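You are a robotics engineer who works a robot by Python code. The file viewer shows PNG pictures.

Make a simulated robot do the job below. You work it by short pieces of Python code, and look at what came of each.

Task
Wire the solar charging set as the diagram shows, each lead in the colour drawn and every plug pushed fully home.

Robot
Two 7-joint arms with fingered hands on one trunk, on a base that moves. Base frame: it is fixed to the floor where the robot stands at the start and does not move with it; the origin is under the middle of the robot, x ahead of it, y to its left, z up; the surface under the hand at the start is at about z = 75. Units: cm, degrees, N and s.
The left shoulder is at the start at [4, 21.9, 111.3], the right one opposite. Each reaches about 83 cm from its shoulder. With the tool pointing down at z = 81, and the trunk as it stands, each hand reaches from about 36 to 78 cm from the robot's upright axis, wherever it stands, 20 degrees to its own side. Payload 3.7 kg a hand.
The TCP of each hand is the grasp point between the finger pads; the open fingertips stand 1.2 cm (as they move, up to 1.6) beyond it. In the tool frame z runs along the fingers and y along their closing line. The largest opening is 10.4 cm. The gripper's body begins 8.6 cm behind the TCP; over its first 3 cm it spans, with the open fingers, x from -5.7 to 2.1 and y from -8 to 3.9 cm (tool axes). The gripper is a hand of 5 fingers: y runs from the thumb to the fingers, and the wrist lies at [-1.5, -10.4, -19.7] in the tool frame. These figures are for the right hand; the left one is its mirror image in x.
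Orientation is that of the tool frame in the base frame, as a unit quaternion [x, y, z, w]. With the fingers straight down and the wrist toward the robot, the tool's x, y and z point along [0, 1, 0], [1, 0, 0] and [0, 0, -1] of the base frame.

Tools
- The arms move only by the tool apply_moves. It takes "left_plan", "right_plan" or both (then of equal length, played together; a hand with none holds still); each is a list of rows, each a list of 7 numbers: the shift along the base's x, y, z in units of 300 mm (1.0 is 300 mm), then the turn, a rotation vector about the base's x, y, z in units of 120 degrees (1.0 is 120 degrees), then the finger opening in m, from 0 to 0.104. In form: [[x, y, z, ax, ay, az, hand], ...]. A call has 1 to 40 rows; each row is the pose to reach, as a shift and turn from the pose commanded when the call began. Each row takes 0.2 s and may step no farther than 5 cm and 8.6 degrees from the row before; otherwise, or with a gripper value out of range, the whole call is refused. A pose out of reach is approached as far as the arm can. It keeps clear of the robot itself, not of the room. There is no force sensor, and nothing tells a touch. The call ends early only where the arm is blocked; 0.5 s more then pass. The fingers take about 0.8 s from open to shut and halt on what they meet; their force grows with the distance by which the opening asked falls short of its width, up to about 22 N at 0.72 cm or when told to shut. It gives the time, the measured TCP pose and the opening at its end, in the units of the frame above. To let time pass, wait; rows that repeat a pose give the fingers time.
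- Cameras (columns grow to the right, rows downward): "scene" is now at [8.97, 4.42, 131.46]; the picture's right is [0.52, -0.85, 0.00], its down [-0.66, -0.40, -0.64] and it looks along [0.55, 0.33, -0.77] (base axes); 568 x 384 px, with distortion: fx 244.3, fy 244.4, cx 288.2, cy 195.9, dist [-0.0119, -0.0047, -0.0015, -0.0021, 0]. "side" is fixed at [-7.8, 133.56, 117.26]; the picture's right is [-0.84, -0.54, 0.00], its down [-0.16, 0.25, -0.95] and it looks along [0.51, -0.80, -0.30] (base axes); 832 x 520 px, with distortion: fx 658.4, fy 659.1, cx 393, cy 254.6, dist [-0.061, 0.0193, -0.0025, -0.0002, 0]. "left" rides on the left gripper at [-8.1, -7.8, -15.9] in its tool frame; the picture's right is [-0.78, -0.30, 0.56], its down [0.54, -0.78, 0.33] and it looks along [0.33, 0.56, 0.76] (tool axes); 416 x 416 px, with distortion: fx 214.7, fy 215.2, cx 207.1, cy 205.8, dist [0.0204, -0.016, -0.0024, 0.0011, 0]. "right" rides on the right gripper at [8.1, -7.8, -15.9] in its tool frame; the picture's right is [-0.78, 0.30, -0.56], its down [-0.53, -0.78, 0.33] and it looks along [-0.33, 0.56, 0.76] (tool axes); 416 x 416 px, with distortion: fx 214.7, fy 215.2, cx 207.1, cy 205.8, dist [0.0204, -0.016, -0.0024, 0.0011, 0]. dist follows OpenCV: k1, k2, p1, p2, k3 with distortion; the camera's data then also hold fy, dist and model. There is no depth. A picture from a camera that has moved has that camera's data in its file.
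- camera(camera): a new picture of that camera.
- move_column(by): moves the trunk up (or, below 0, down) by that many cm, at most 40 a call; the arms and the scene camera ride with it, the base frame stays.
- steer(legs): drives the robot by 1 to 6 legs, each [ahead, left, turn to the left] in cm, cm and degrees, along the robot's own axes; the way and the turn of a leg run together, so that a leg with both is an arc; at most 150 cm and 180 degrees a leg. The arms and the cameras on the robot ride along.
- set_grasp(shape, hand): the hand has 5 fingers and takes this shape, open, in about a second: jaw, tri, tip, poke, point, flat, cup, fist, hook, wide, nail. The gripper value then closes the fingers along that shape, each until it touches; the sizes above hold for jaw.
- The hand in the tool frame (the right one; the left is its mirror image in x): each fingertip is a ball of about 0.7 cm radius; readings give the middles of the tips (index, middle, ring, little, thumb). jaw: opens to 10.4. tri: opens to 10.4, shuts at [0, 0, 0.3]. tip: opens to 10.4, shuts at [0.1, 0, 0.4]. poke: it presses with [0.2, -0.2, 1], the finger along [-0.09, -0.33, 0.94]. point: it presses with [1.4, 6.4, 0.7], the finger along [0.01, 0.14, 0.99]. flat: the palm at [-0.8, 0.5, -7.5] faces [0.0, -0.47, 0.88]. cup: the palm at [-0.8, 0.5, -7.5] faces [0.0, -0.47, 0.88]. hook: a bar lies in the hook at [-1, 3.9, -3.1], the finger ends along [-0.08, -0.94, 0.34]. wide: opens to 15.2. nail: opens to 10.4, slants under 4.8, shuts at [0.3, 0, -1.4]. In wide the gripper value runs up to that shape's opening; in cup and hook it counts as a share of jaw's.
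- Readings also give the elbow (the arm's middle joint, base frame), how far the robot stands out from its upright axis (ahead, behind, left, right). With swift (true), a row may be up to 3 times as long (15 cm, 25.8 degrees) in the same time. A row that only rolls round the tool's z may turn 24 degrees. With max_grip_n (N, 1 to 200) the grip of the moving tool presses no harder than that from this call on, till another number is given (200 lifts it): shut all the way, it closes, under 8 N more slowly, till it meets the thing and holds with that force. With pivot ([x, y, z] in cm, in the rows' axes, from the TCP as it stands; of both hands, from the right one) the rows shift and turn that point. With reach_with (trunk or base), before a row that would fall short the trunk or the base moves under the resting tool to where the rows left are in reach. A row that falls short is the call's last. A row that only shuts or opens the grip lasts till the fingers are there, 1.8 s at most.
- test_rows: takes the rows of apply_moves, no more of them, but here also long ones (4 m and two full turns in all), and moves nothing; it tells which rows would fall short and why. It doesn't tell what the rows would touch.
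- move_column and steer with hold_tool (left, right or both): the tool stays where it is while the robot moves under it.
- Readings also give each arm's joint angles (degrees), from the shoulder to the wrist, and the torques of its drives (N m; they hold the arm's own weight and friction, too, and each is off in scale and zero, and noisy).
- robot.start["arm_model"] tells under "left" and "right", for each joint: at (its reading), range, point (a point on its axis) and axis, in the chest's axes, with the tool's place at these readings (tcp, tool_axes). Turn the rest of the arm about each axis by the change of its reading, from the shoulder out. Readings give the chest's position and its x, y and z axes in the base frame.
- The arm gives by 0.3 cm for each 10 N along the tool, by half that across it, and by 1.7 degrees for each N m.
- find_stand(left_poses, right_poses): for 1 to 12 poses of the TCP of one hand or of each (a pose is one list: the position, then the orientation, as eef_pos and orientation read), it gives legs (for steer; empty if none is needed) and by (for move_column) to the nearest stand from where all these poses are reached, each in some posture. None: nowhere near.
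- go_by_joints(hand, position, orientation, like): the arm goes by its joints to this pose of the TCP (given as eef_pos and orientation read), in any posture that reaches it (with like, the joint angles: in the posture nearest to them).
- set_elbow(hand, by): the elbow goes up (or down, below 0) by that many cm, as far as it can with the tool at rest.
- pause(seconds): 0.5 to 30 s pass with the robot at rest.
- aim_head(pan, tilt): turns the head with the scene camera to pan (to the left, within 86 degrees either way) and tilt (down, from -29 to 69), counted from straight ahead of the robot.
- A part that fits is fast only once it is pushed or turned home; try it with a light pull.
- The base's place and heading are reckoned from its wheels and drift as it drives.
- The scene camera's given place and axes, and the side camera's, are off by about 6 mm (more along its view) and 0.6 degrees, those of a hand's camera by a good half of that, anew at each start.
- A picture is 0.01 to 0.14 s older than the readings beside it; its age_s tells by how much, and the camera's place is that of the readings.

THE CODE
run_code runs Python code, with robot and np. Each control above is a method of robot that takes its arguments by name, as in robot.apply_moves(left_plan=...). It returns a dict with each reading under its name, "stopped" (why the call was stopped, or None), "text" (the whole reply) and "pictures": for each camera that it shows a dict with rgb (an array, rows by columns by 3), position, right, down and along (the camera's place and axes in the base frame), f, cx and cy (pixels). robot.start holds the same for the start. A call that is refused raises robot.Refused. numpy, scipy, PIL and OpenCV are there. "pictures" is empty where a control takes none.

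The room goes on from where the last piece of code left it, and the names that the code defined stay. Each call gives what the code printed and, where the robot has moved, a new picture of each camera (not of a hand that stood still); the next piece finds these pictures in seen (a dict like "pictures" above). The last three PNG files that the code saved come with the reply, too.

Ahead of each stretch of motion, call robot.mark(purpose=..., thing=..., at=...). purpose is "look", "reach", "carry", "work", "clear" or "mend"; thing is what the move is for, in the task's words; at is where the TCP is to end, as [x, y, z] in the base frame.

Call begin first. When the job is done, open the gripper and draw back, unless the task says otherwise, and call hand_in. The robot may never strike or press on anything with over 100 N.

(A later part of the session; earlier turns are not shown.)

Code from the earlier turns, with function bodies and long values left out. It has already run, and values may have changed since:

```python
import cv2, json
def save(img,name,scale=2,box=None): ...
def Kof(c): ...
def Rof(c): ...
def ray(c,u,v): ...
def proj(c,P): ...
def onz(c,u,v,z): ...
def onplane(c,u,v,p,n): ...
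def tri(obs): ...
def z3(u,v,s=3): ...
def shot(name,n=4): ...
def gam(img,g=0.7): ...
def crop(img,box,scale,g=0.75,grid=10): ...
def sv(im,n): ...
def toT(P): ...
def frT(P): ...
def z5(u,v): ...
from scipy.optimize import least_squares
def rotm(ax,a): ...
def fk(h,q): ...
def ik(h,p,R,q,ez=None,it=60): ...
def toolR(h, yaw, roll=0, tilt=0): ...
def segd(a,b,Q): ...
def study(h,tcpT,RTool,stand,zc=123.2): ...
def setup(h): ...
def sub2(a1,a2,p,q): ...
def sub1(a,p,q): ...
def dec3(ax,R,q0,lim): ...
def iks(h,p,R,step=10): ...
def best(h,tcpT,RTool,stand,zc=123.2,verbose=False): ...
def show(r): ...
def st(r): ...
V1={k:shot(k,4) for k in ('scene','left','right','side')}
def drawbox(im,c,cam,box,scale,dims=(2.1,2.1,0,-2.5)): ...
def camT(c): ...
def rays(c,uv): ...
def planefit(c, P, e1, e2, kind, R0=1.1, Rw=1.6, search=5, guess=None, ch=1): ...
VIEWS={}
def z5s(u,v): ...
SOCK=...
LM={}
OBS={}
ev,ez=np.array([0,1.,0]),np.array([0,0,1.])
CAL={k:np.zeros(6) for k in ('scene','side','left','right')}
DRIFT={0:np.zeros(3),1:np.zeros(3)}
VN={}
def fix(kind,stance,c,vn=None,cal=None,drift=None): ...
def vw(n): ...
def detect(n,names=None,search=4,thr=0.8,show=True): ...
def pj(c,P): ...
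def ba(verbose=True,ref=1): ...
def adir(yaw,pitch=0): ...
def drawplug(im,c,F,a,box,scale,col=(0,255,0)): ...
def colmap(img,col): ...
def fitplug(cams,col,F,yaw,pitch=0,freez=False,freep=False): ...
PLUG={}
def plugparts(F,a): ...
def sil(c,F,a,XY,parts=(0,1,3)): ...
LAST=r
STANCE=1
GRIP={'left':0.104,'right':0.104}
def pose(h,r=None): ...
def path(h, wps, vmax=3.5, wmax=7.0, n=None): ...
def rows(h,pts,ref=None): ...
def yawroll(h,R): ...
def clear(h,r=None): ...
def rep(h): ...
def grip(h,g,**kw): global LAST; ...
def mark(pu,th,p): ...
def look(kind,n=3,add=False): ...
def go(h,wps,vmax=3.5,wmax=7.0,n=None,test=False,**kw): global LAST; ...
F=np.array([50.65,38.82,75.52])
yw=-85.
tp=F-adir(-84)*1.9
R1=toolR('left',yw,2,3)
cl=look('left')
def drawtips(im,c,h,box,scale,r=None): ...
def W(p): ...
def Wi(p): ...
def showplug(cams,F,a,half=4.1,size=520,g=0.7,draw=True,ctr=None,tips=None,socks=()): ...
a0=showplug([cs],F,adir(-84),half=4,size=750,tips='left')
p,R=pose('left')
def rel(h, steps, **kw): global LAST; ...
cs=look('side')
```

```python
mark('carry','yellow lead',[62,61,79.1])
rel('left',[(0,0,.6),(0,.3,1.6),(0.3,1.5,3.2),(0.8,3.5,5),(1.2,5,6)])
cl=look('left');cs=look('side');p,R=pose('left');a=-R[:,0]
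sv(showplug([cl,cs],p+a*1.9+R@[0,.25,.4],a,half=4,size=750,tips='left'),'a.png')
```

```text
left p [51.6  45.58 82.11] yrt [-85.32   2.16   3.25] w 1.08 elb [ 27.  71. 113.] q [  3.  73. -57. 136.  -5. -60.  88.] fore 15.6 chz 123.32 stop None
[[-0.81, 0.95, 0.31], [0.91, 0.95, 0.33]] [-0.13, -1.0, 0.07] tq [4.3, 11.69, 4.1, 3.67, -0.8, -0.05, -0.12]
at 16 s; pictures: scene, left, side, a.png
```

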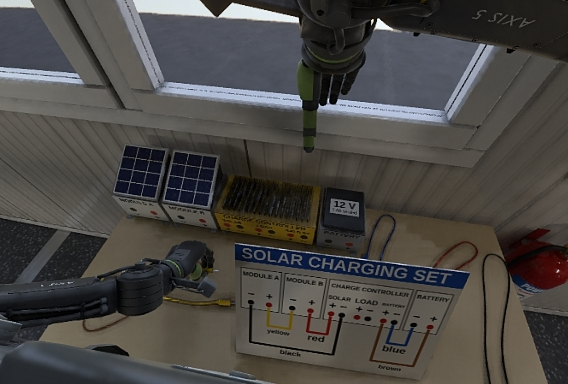

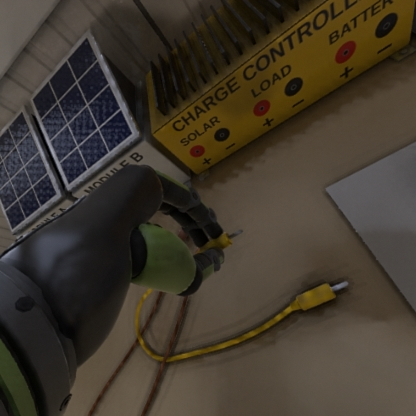

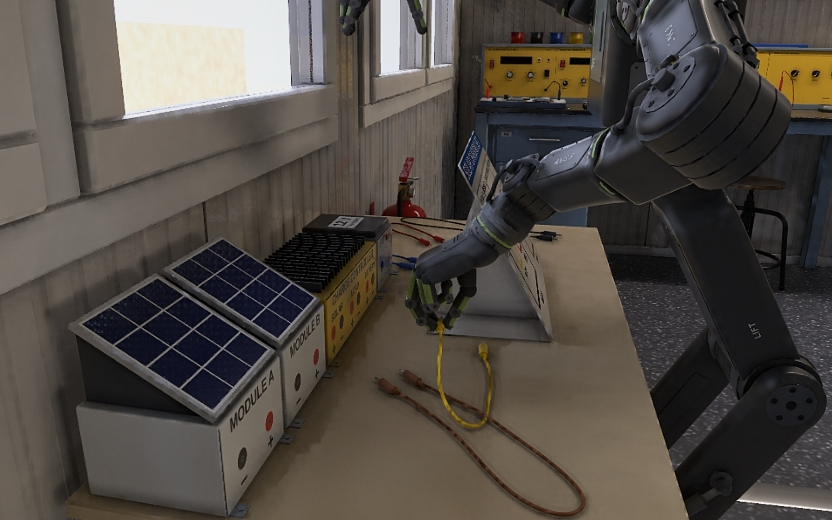

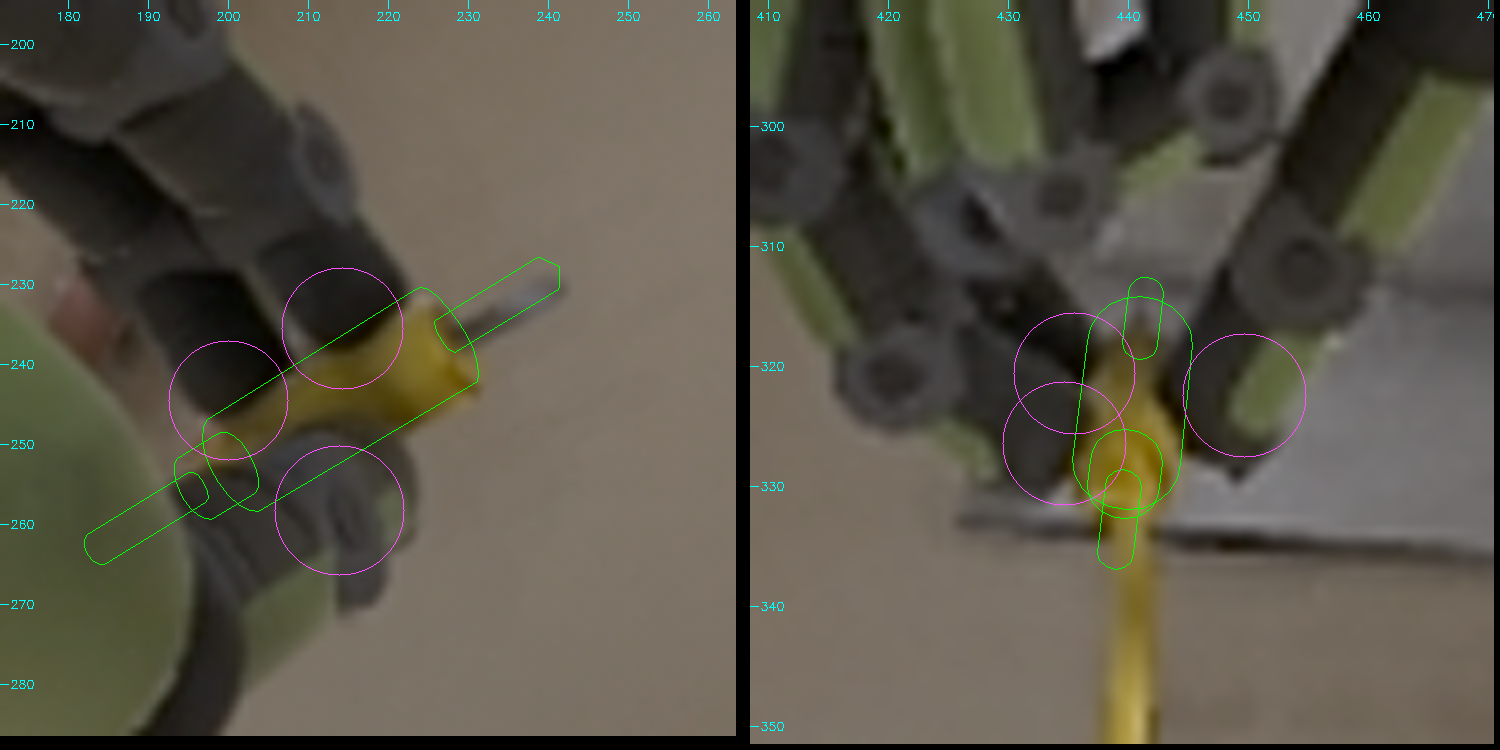

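```python
n=look('left',add=True);detect(n,search=5)
mark('carry','yellow lead',[52,66,126])
go('left',[([52.5,57,93],toolR('left',-80)),([54,69,110],toolR('left',-65)),([53,68,126],toolR('left',-50))],vmax=3.0)
```

```text
left3
A-:0.49[ -2.6 -17.8] A+:0.23[-9.5 -0. ] B-:0.47[12.7  0.4] B+:0.43[-7.6 -6.5] S+:0.98[ 0.4 -0. ] S-:0.98[0.4 0. ] L+:0.97[ 0.3 -0.2] L-:0.97[0.5 0.2] C+:0.98[0.6 0.2] C-:0.97[0.6 0.3] pA12:0.80[ 0.5 -0.2] pA13:0.89[ 0.3 -0.3] pA21:0.76[ 0.7 -0.5] pA22:0.86[ 0.6 -0.3] pA23:0.86[ 0.4 -0.3] pB11:0.93[ 0.7 -0.1] pB12:0.89[ 0.6 -0.1] pB13:0.91[ 0.6 -0.2] pB21:0.98[0.8 0. ] pB22:0.91[ 0.7 -0.1] pB23:0.93[ 0.5 -0.1] 
left p [ 53.02  67.92 126.12] yrt [-49.98   0.19  -0.17] w 0.0 elb [ 15.  64. 143.] q [ 34. 135. -18. 116. 105. -69.  51.] fore 52.2 chz 123.27 stop None
at 21 s; pictures: scene, left, side
```

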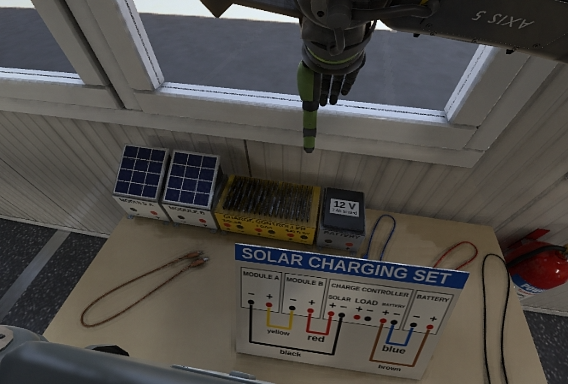

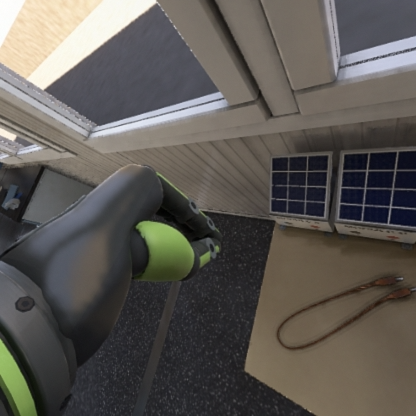

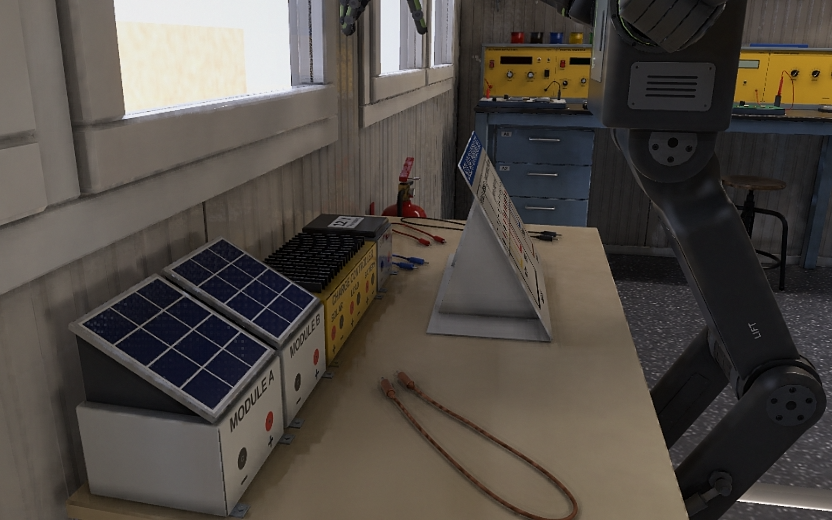

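```python
print(LAST['text'])
cl=look('left');cs=look('side');cr=look('right');cc=look('scene')
sv(crop(cl['rgb'],(0,0,416,416),3,0.55,50),'a.png');sv(crop(cs['rgb'],(0,0,832,520),2,0.55,50),'b.png');sv(crop(cr['rgb'],(0,0,416,416),3,0.55,50),'c.png')
```

```text
t: 21.0
left_eef_pos: [24.29, 82.67, 126.12]
left_orientation: [0.245, 0.969, 0.002, -0.001]
left_width: 0.0
left_shape: tri
left_fingertips: [[-0.39, 0.7, 0.52], [0.83, 0.28, 0.26], [2.51, -0.58, -6.37], [3.57, -0.74, -6.82], [-0.05, -0.05, 0.1]]
left_joint angles: [34.3, 135.1, -17.6, 116.4, 105.1, -68.6, 50.8]
left_joint torques: [2.23, 12.65, 5.5, -3.45, -0.41, 0.23, -0.12]
left_elbow: [-9.87, 64.83, 142.68]
right_eef_pos: [51.65, 45.18, 120.37]
right_orientation: [0.558, 0.83, -0.002, 0.0]
right_width: 10.37
right_shape: jaw
right_fingertips: [[0.6, 5.78, 0.35], [-1.09, 5.88, 0.44], [-2.8, 5.91, -0.04], [-4.31, 5.72, -1.91], [0.0, -5.9, 0.1]]
right_joint angles: [114.3, 13.6, -82.9, 105.3, -100.9, 97.1, -89.8]
right_joint torques: [12.36, 2.27, 7.39, -2.1, -0.85, 0.1, -0.21]
right_elbow: [53.85, 12.76, 136.53]
left joints allow a turn about the tool's z of: [150.0, -120.0]
trunk travel left (down, up): [-47.1, 0.1]
robot x, y, heading: [13.6, 25.65, 22.0]
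stands out: [50.2, 28.8, 54.7, 32.7]
chest position: [13.48, 26.28, 123.27]
chest axes: [[0.9259, 0.3777, -0.0012], [-0.3777, 0.9259, -0.0018], [0.0005, 0.0021, 1.0]]
head pan, tilt: [10.1, 51.9]
at 24 s; pictures: a.png, b.png, c.png
```

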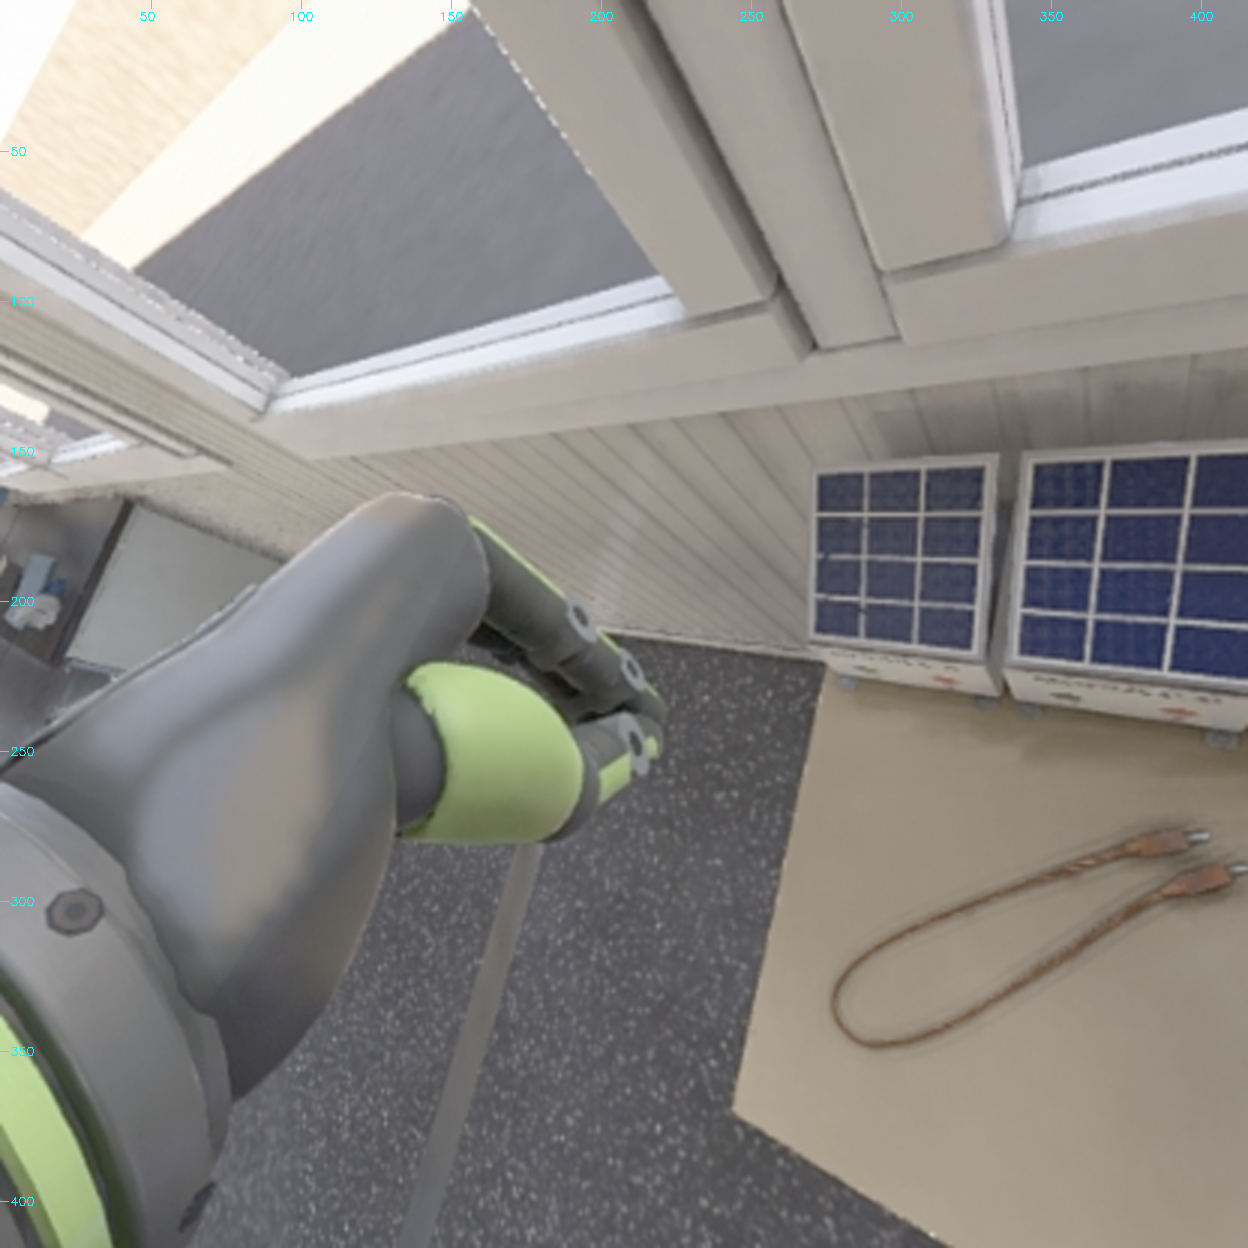

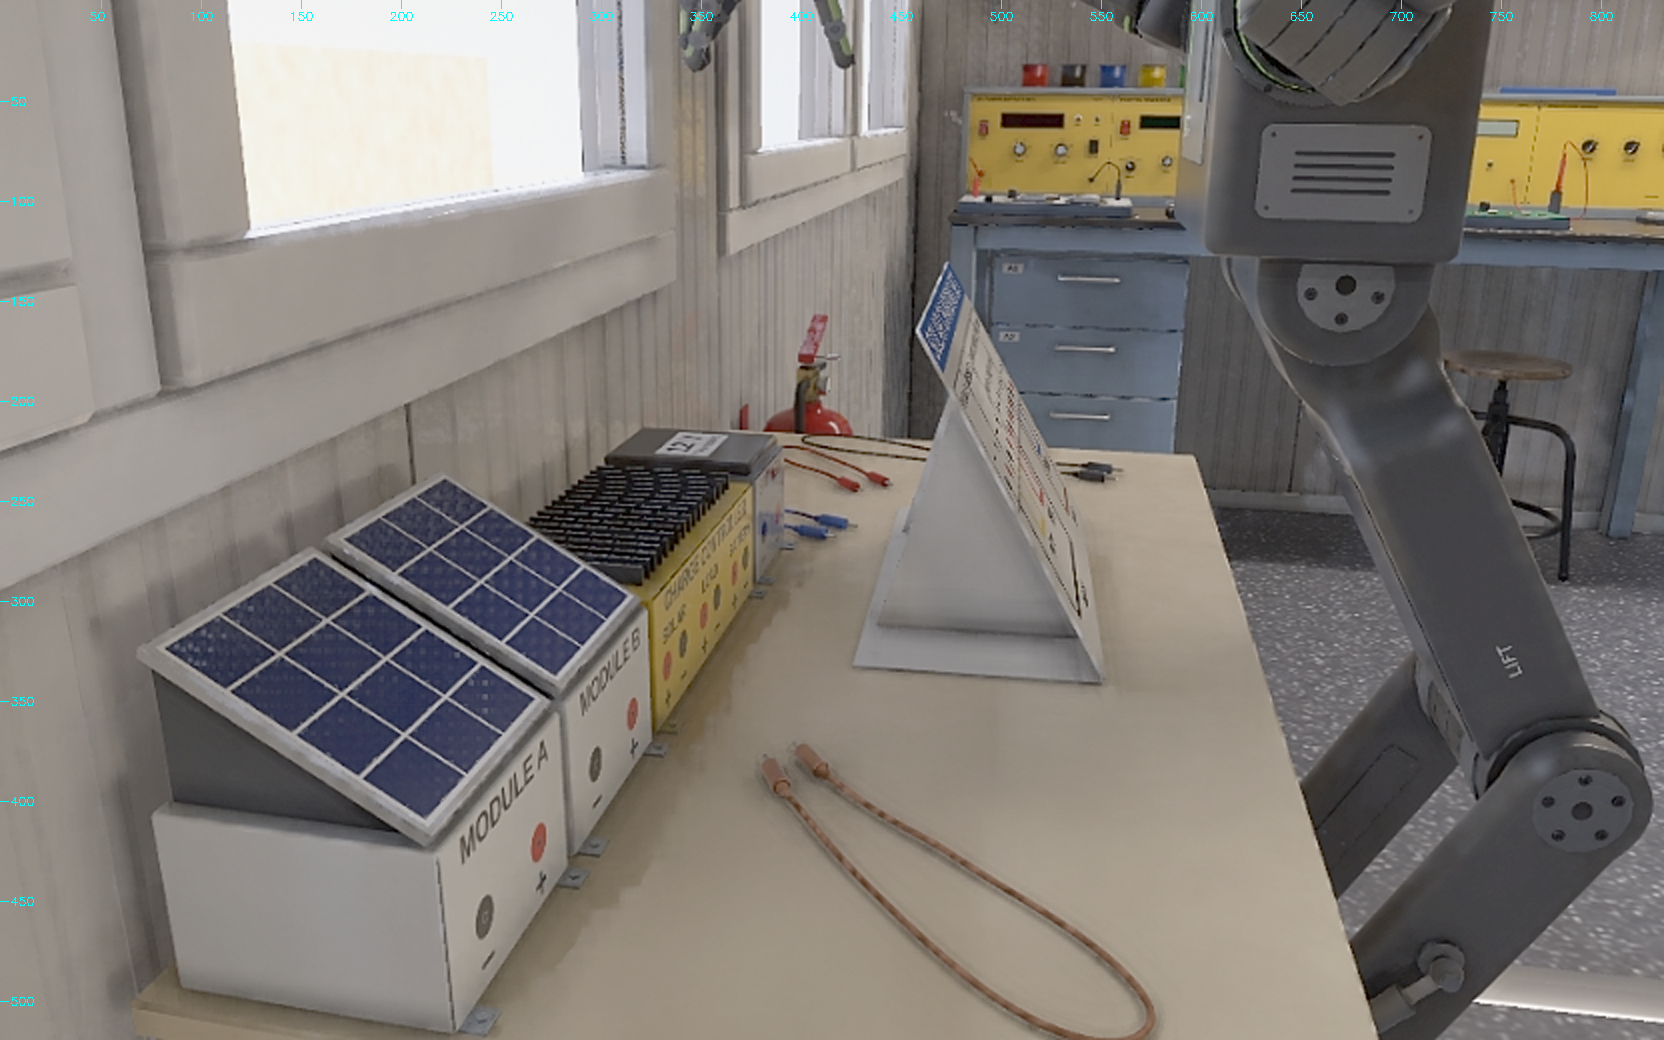

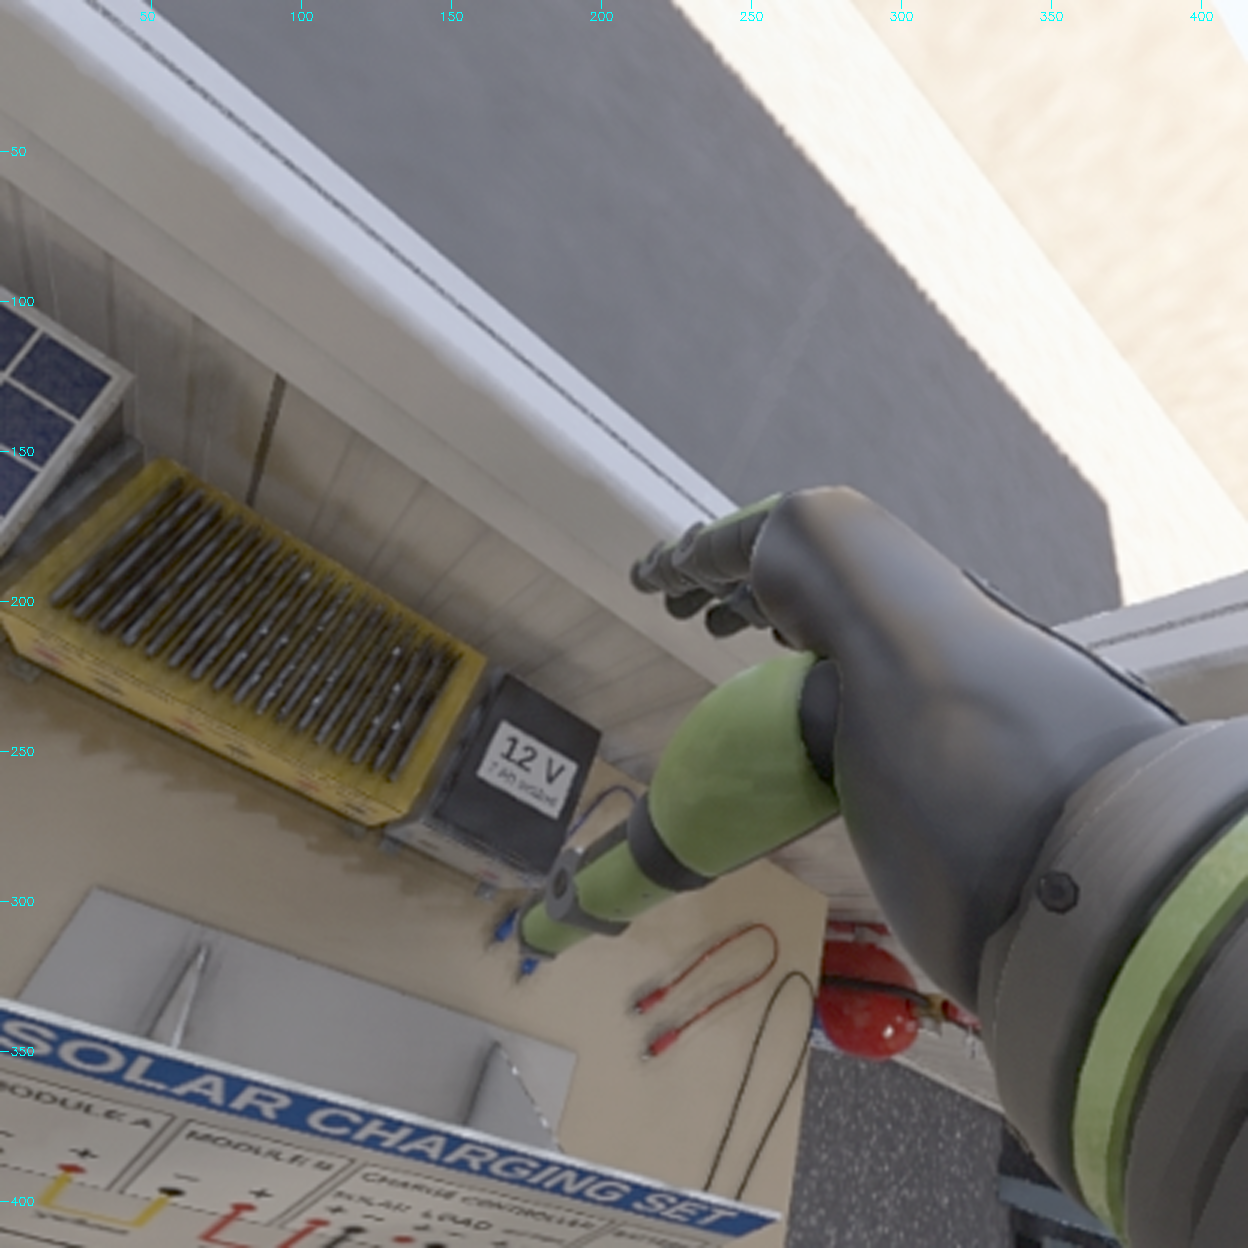

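```python
mark('mend','yellow lead',pose('left')[0])
LAST=robot.aim_head(pan=75,tilt=45)
cc=look('scene');sv(crop(cc['rgb'],(0,0,568,384),3,0.6,50),'a.png')
```

```text
at 26 s; pictures: scene, side, a.png
```

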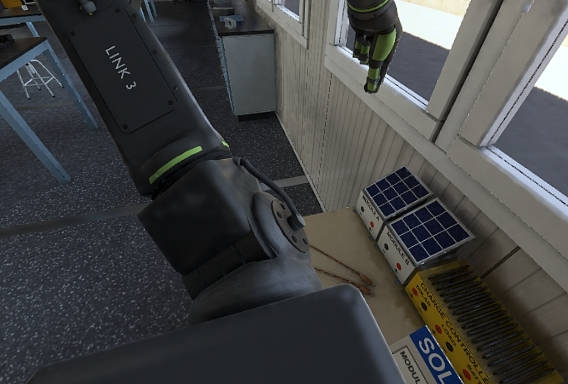

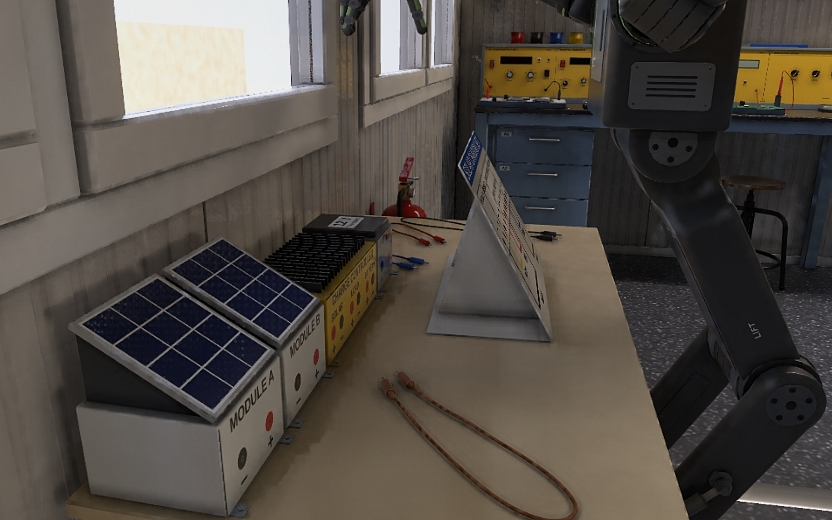

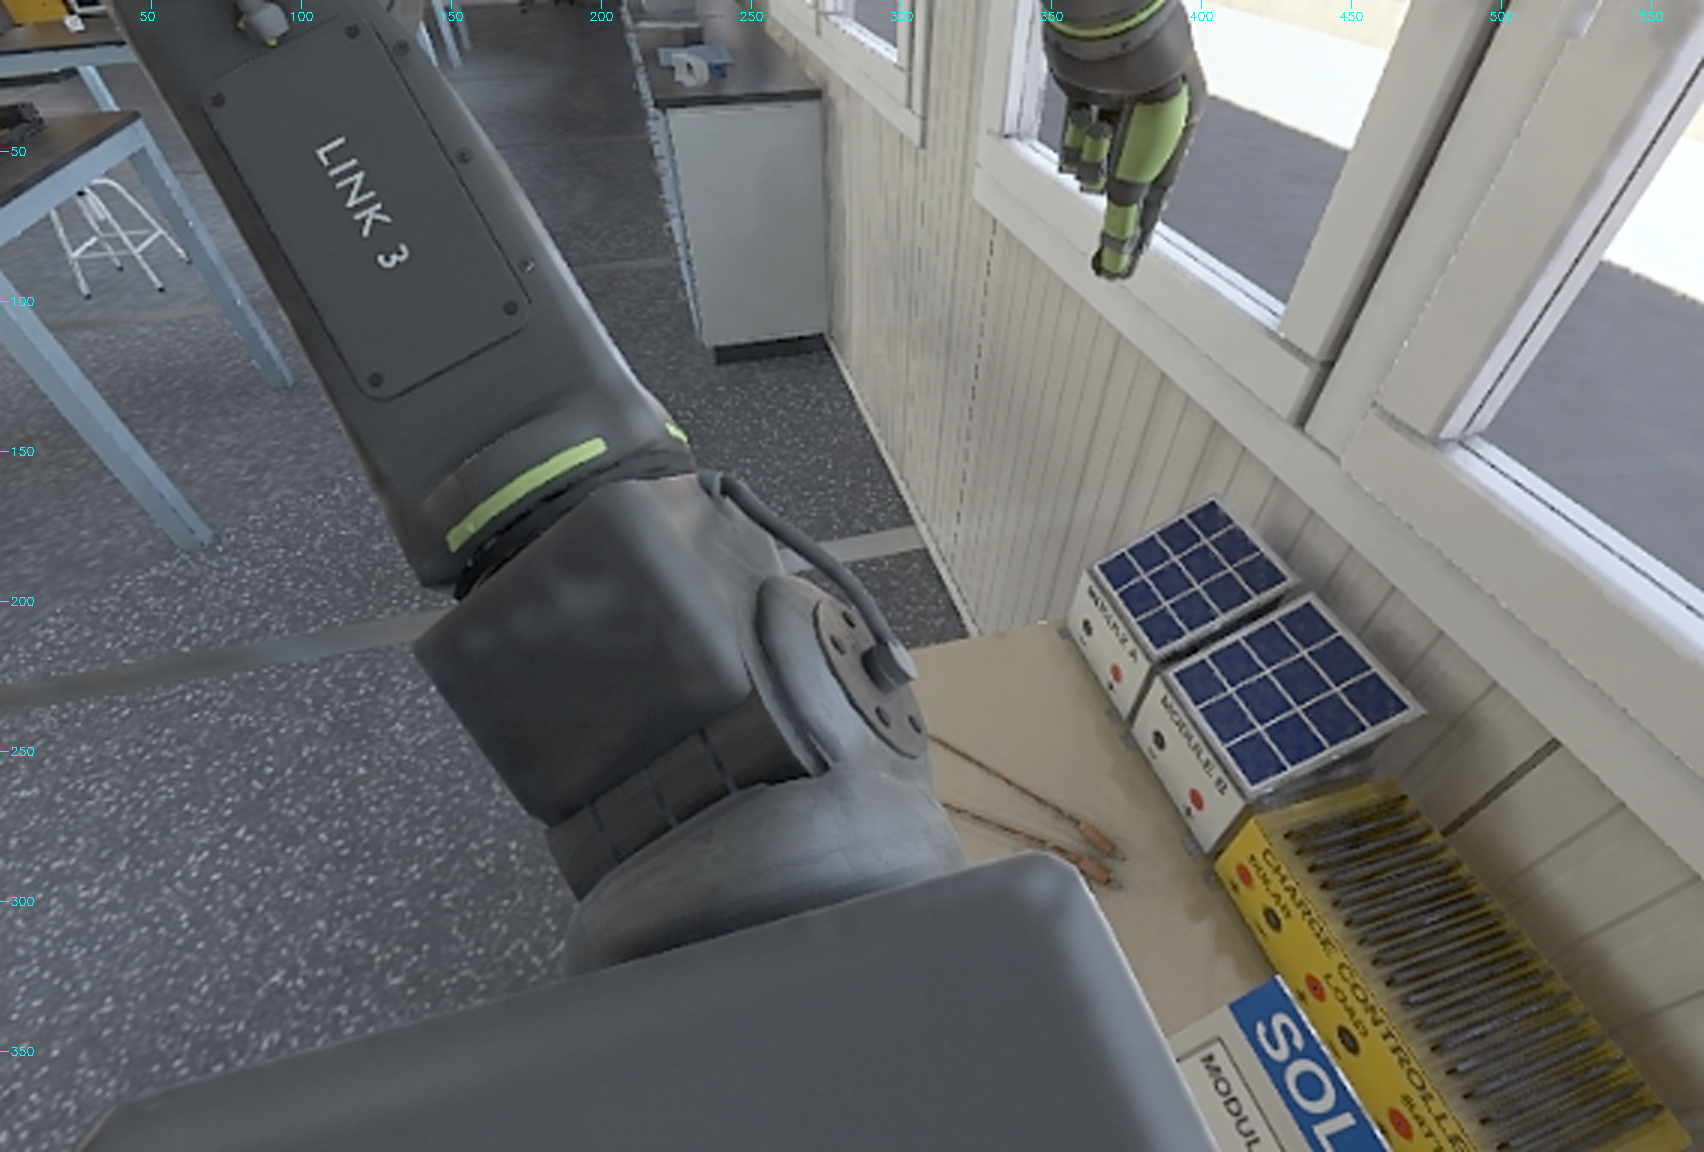

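```python
mark('mend','yellow lead',[47,103,112])
go('left',[([47,103,112],toolR('left',-45),3.0)],vmax=4.0)
cl=look('left');sv(crop(cl['rgb'],(0,0,416,416),3,0.6,50),'a.png')
```

```text
left p [ 47.09 103.03 111.72] yrt [-45.14  -0.2    0.16] w 2.69 elb [ 22.  72. 128.] q [ 50. 103. -48.  48.  99. -61.  -8.] fore 53.7 chz 123.18 stop None
at 29 s; pictures: scene, left, side, a.png
```

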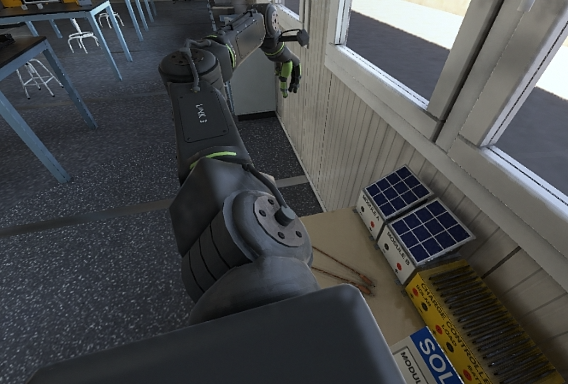

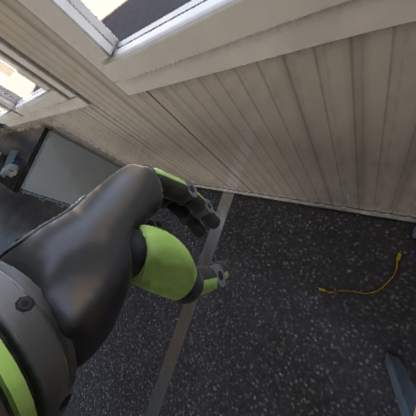

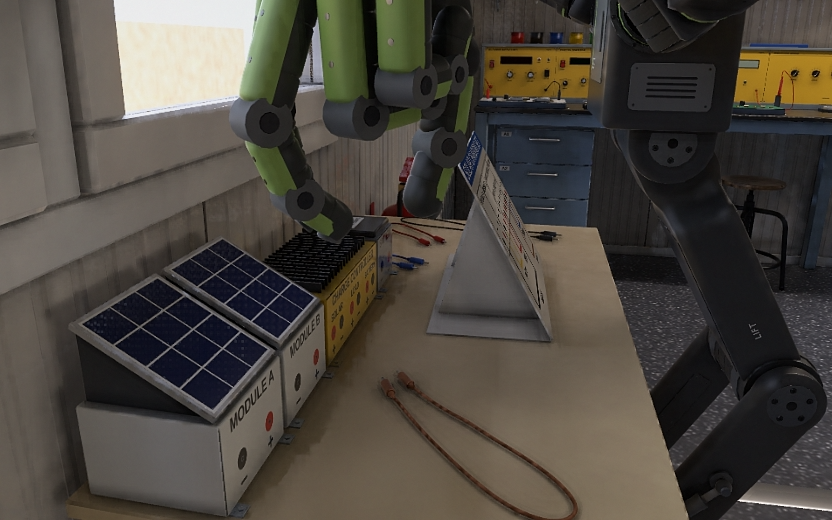

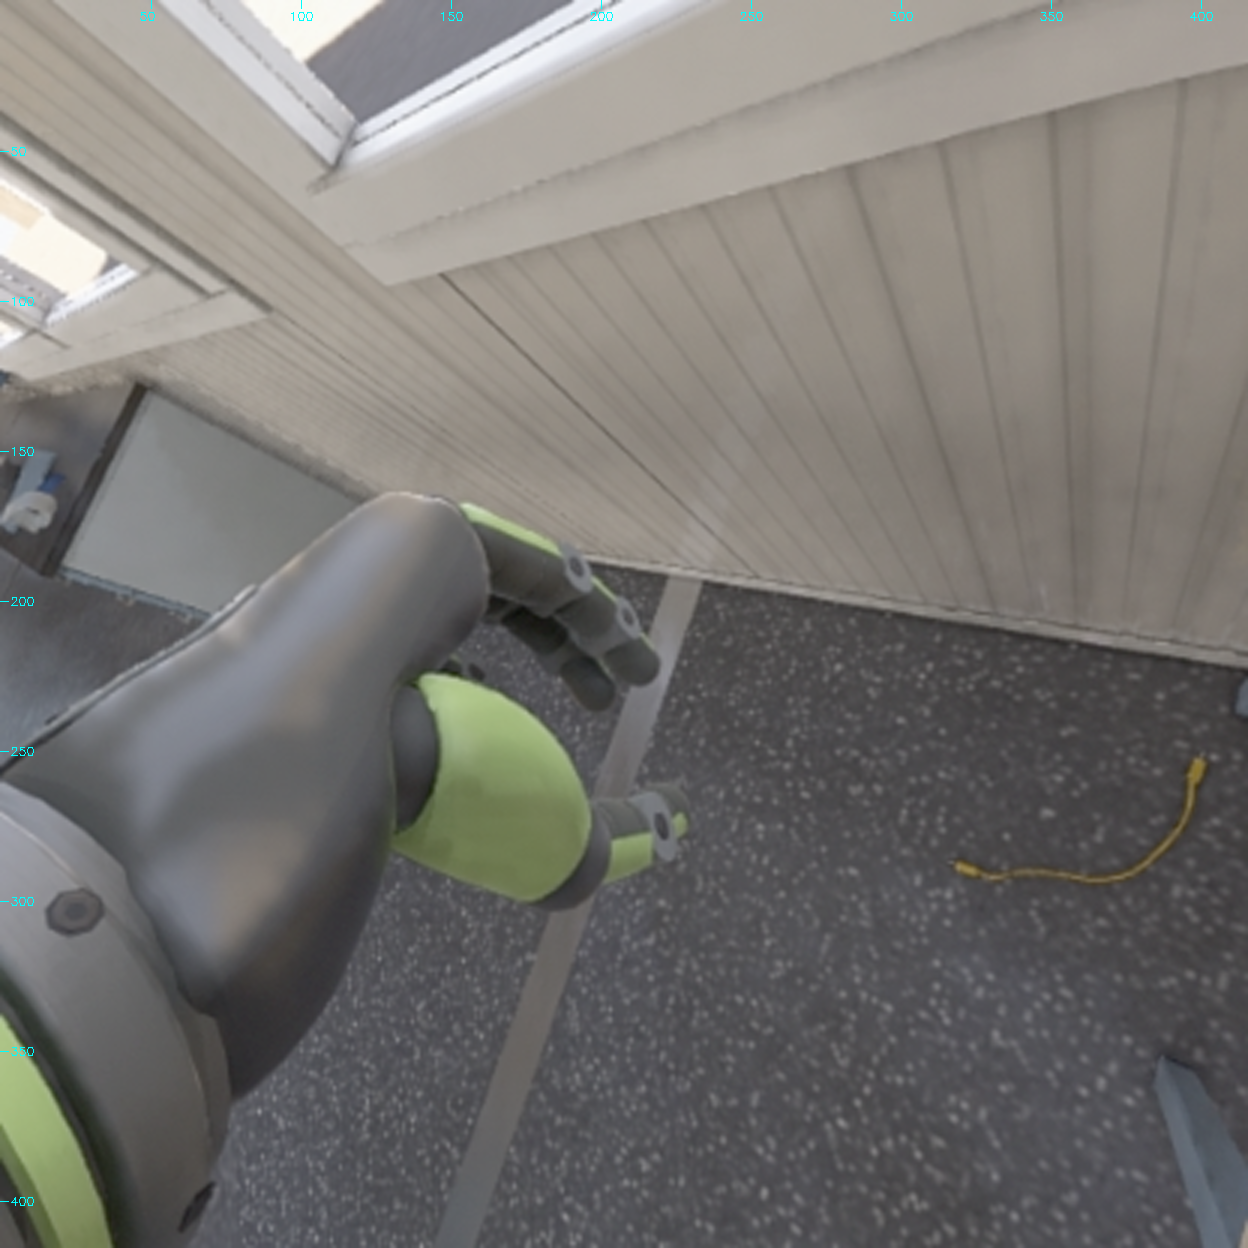

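```python
FLOORVIEW=cl
for k,p in {'yA front':(955,866),'yA rear':(978,871),'yB front':(1200,760),'yB rear':(1194,783),'leg front':(1170,1060),'leg back':(1240,700),'wall':(900,610),'wall2':(700,578)}.items(): print(k,onz(cl,*z3(*p),0.6))
p,R=pose('left');cs=look('side')
a0=showplug([cs],p,-R[:,0],half=6.5,size=750,tips='left',draw=False,ctr=p+[0,0,2.5])
print(LAST['left_fingertips'])
mark('reach','brown lead',[57,53,76])
LAST=robot.set_grasp(shape='nail',hand='left');print(LAST['left_fingertips'],LAST['left_width'])
grip('left',2.6)
cs=look('side');cl=look('left')
sv(np.hstack([a0,showplug([cs],p,-R[:,0],half=6.5,size=750,tips='left',draw=False,ctr=p+[0,0,2.5])]),'a.png')
sv(showplug([cl],p,-R[:,0],half=6.5,size=750,tips='left',draw=False,ctr=p),'b.png')
```

```text
yA front [ 44.05 109.96   0.6 ]
yA rear [ 44.6  106.63   0.6 ]
yB front [70.84 83.05  0.6 ]
yB rear [67.31 83.18  0.6 ]
leg front [29.76 79.67  0.6 ]
leg back [80.86 80.09  0.6 ]
wall [ 86.57 129.76   0.6 ]
wall2 [ 86.81 176.56   0.6 ]
[[-0.94, 2.14, 0.46], [0.87, 2.21, 0.37], [2.44, -0.71, -5.44], [3.64, -0.81, -6.25], [0.01, -2.31, 0.34]]
[[-0.01, 5.67, 0.22], [0.91, -0.32, -4.27], [2.44, -0.71, -5.44], [3.64, -0.81, -6.25], [-0.14, -5.86, 0.2]] 10.25
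left p [ 47.1  103.05 111.74] yrt [-45.14  -0.11   0.02] w 2.46 elb [ 22.  72. 128.] q [ 50. 103. -48.  48.  98. -61.  -8.] fore 53.7 chz 123.18 stop None
[[-0.31, 1.8, -1.46], [0.98, -0.42, -4.91], [2.46, -0.66, -5.58], [3.54, -0.8, -6.32], [-0.17, -2.01, -1.45]]
at 32 s; pictures: scene, side, a.png, b.png
```

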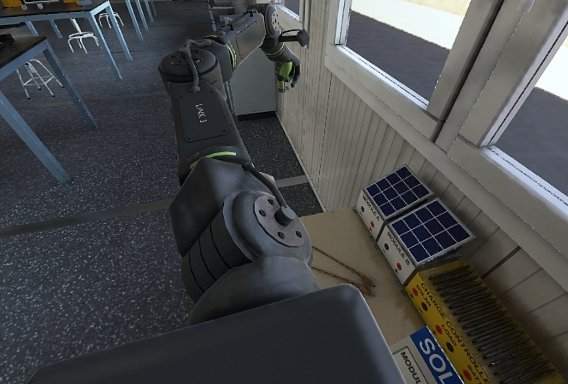

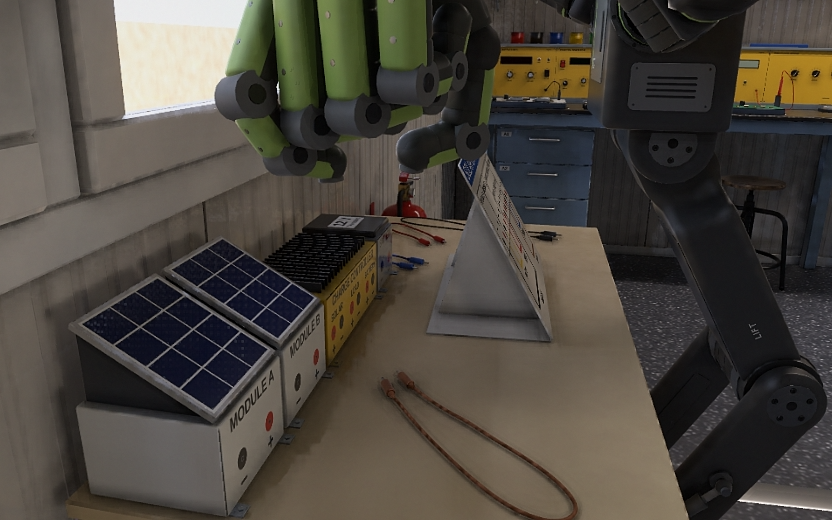

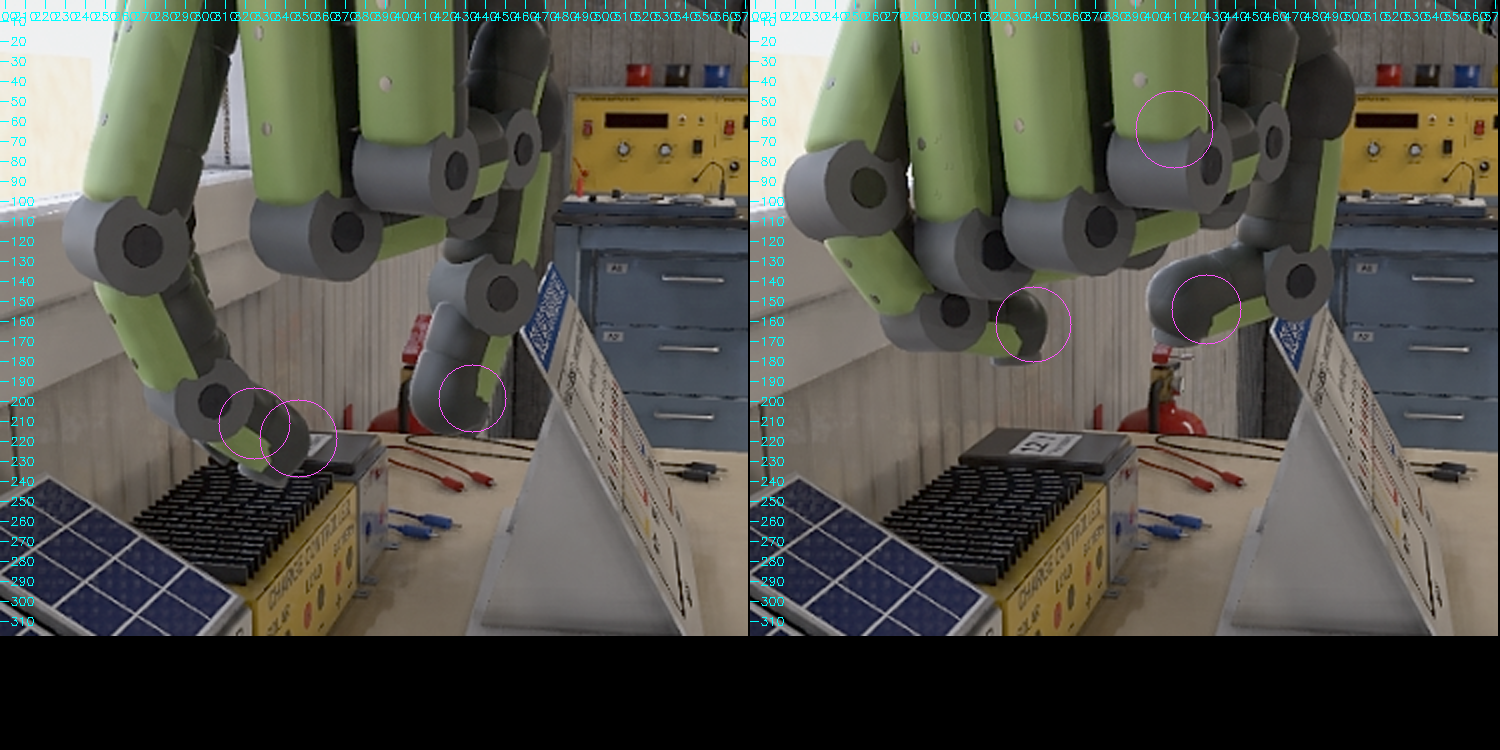

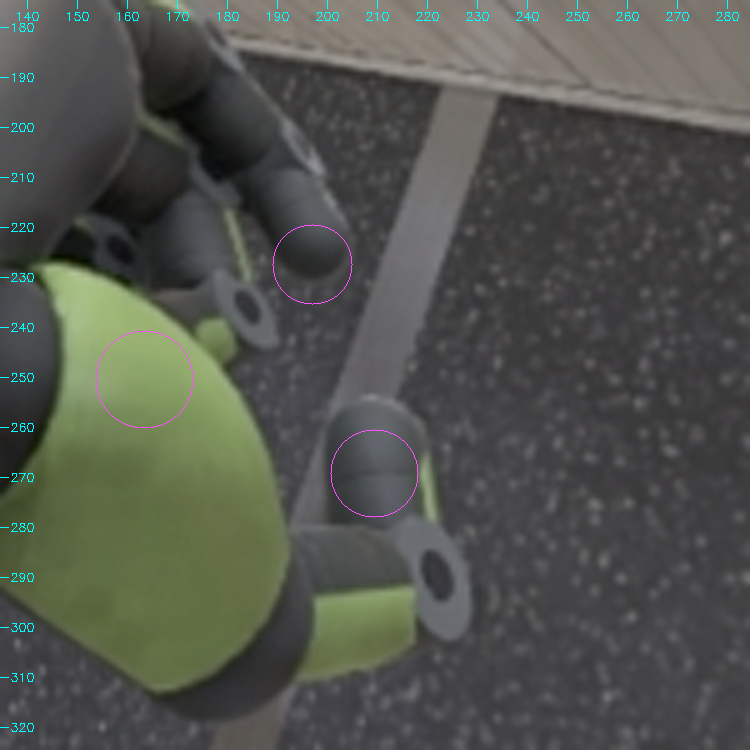

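```python
import inspect
src=dict(ba=ba)
SIGV=np.array([.08,.08,.08,.08,.08,.08])
def ba(verbose=True,ref=1):
    names=[k for k in LM if sum(k in o for o in OBS.values())>=2];vs=[n for n in OBS if any(k in names for k in OBS[n])];sts=[s for s in DRIFT if s!=ref];kinds=list(CAL)
    vv=[n for n in vs if n!='side']
    x0=np.r_[np.ravel([LM[k] for k in names]),np.ravel([CAL[k] for k in kinds]),np.ravel([DRIFT[s] for s in sts]),np.ravel([VN.get(n,np.zeros(6)) for n in vv])]
    nL=len(names);idx={k:i for i,k in enumerate(names)}
    def un(x):
        L=x[:3*nL].reshape(-1,3);o=3*nL;cal=dict(zip(kinds,x[o:o+24].reshape(4,6)));o+=24
        dr=dict(zip(sts,x[o:o+3*len(sts)].reshape(-1,3)));dr[ref]=np.zeros(3);o+=3*len(sts)
        return L,cal,dr,dict(zip(vv,x[o:].reshape(-1,6)))
    pre={n:([idx[k] for k in OBS[n] if k in idx],np.array([OBS[n][k] for k in OBS[n] if k in idx])) for n in vs}
    si=[idx[k] for k in SOCK if k in idx]
    def res(x,parts=False):
        L,cal,dr,vn=un(x);r={}
        for n in vs: r[n]=(pj(fix(*VIEWS[n],vn=vn.get(n),cal=cal,drift=dr),L[pre[n][0]])-pre[n][1])
        if parts: return r
        e=[v.ravel()/0.15 for v in r.values()]
        for k in kinds: e.append(cal[k]/(0.25 if k in('left','right') else 0.5))
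        for s in sts: e.append(dr[s]/1.0)
        for n in vv: e.append(vn[n]/SIGV)
        Ls=L[si];A=np.c_[np.ones(len(si)),Ls[:,1]]
        e.append((Ls[:,0]-A@np.linalg.lstsq(A,Ls[:,0],rcond=None)[0])/0.02);e.append((Ls[:,2]-Ls[:,2].mean())/0.02)
        for f in EXTRA: e.append(f(cal))
        return np.concatenate(e)
    o=least_squares(res,x0,loss='soft_l1',f_scale=2.0,max_nfev=12)
    L,cal,dr,vn=un(o.x)
    for k in names: LM[k]=L[idx[k]].copy()
    CAL.update(cal);DRIFT.update(dr);VN.update(vn)
    if verbose:
        for n,v in res(o.x,True).items(): print(n,len(v),round(float(np.sqrt((v**2).mean())),2),(Rof(VIEWS[n][2])@VN[n][:3],VN[n][3:]) if n in VN else '')
        sg=np.sqrt(np.diag(np.linalg.inv(o.jac.T@o.jac)));Ls,cs,_,_=un(sg)
        for k in kinds: print(k,CAL[k],'+-',cs[k])
        print(DRIFT)
        for k in SOCK: print(k,LM[k],end=' ')
        print(Ls[idx['S+']])
EXTRA=[]
n=look('scene',add=True);detect(n,search=4,thr=0.85)
ba()
r1=camT(V1['right']);r2=camT(shot('right',3))
print('right hand, at rest: read shift',r2['position']-r1['position'],'predicted px',pj(r2,np.array([[70,30,86.]]))-pj(r1,np.array([[70,30,86.]])))
g=lambda c:cv2.cvtColor(c['rgb'],cv2.COLOR_RGB2GRAY).astype(np.float32)[160:280,10:150]
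print('seen px',cv2.findTransformECC(g(r1),g(r2),np.eye(2,3,dtype=np.float32),cv2.MOTION_TRANSLATION)[1][:,2])
cs=look('side');cc=vw(n)
for k,px,yaw in (('b1',(384.5,382),-60),('b2',(401,375),-55)):
    PLUG[k]=fitplug([cs,cc],'brown',onz(cs,*px,75.55),yaw);print(k,PLUG[k])
sv(np.vstack([showplug([cs,cc],PLUG[k][0],adir(PLUG[k][1]),size=500) for k in('b1','b2')]),'a.png')
```

```text
scene4
A-:0.91[-1.  -0.2] A+:0.92[-0.9 -0.1] B-:0.95[-1. -0.] B+:0.93[-1.  -0.2] S+:0.91[-1.1 -0. ] S-:0.93[-1.1 -0.1] L+:0.94[-1.2 -0.1] L-:0.94[-1.2 -0.1] C+:0.96[-1.1  0. ] pA11:0.89[-1.  -0.2] pA12:0.88[-1.  -0.2] pA13:0.90[-1.  -0.2] pA21:0.91[-1.  -0.2] pA22:0.90[-1.  -0.1] pA23:0.89[-1.  -0.2] pB11:0.92[-1.1 -0.2] pB12:0.92[-1.1 -0.1] pB13:0.91[-1.  -0.1] pB21:0.94[-1.1 -0.1] pB22:0.92[-1.1 -0.2] pB23:0.90[-1.2 -0.2] 
s_scene 24 0.07 (array([-0.01,  0.03, -0.  ]), array([ 0.01, -0.03, -0.  ]))
s_left 11 0.03 (array([ 0.04, -0.03,  0.01]), array([ 0.01, -0.02, -0.02]))
s_right 4 0.04 (array([-0.04,  0.01,  0.02]), array([-0.02, -0.01,  0.  ]))
v1_scene 34 0.06 (array([0.01, 0.01, 0.03]), array([ 0.01,  0.01, -0.  ]))
v1_left 21 0.04 (array([-0.13,  0.06,  0.05]), array([-0.08,  0.01, -0.01]))
side 24 0.07 
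left1 16 0.04 (array([ 0.01, -0.04, -0.04]), array([0.01, 0.02, 0.05]))
left2 8 0.03 (array([ 0.06, -0.03, -0.02]), array([ 0.  , -0.  ,  0.06]))
left3 16 0.04 (array([0.  , 0.01, 0.  ]), array([ 0.02, -0.02, -0.05]))
scene4 21 0.04 (array([ 0.03, -0.01, -0.04]), array([-0.03,  0.03,  0.02]))
scene [-0.08  0.12  0.58 -0.28  0.8   0.45] +- [0.12 0.19 0.18 0.1  0.12 0.13]
side [ 0.24  0.17 -0.18  0.1  -0.48 -0.36] +- [0.28 0.21 0.26 0.04 0.15 0.16]
left [ 0.22 -0.24  0.06 -0.35 -0.04  0.3 ] +- [0.15 0.15 0.17 0.15 0.08 0.12]
right [ 0.1   0.27 -0.47 -0.21 -0.07  0.  ] +- [0.19 0.2  0.22 0.24 0.23 0.2 ]
{0: array([-0.28,  0.05,  0.31]), 1: array([0., 0., 0.])}
A- [67.1  76.26 79.01] A+ [67.07 69.23 79.  ] B- [67.03 60.2  78.99] B+ [66.98 53.19 79.  ] S+ [66.94 45.37 78.99] S- [66.92 41.36 79.  ] L+ [66.9  35.65 79.  ] L- [66.87 31.64 78.99] C+ [66.84 25.94 78.99] C- [66.82 21.94 78.98] T- [66.79 14.76 79.02] T+ [66.76  8.8  79.  ] [0.15 0.16 0.22]
right hand, at rest: read shift [-0.05 -0.02  0.06] predicted px [[-0.04 -0.11]]
seen px [-0.08  0.05]
b1 (array([58.04, 52.24, 75.55]), np.float64(-59.19950193675411), 0, np.float64(0.8665119198024821))
b2 (array([56.42, 49.62, 75.55]), np.float64(-51.44461635046622), 0, np.float64(0.8667152874669473))
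at 32 s; pictures: a.png
```

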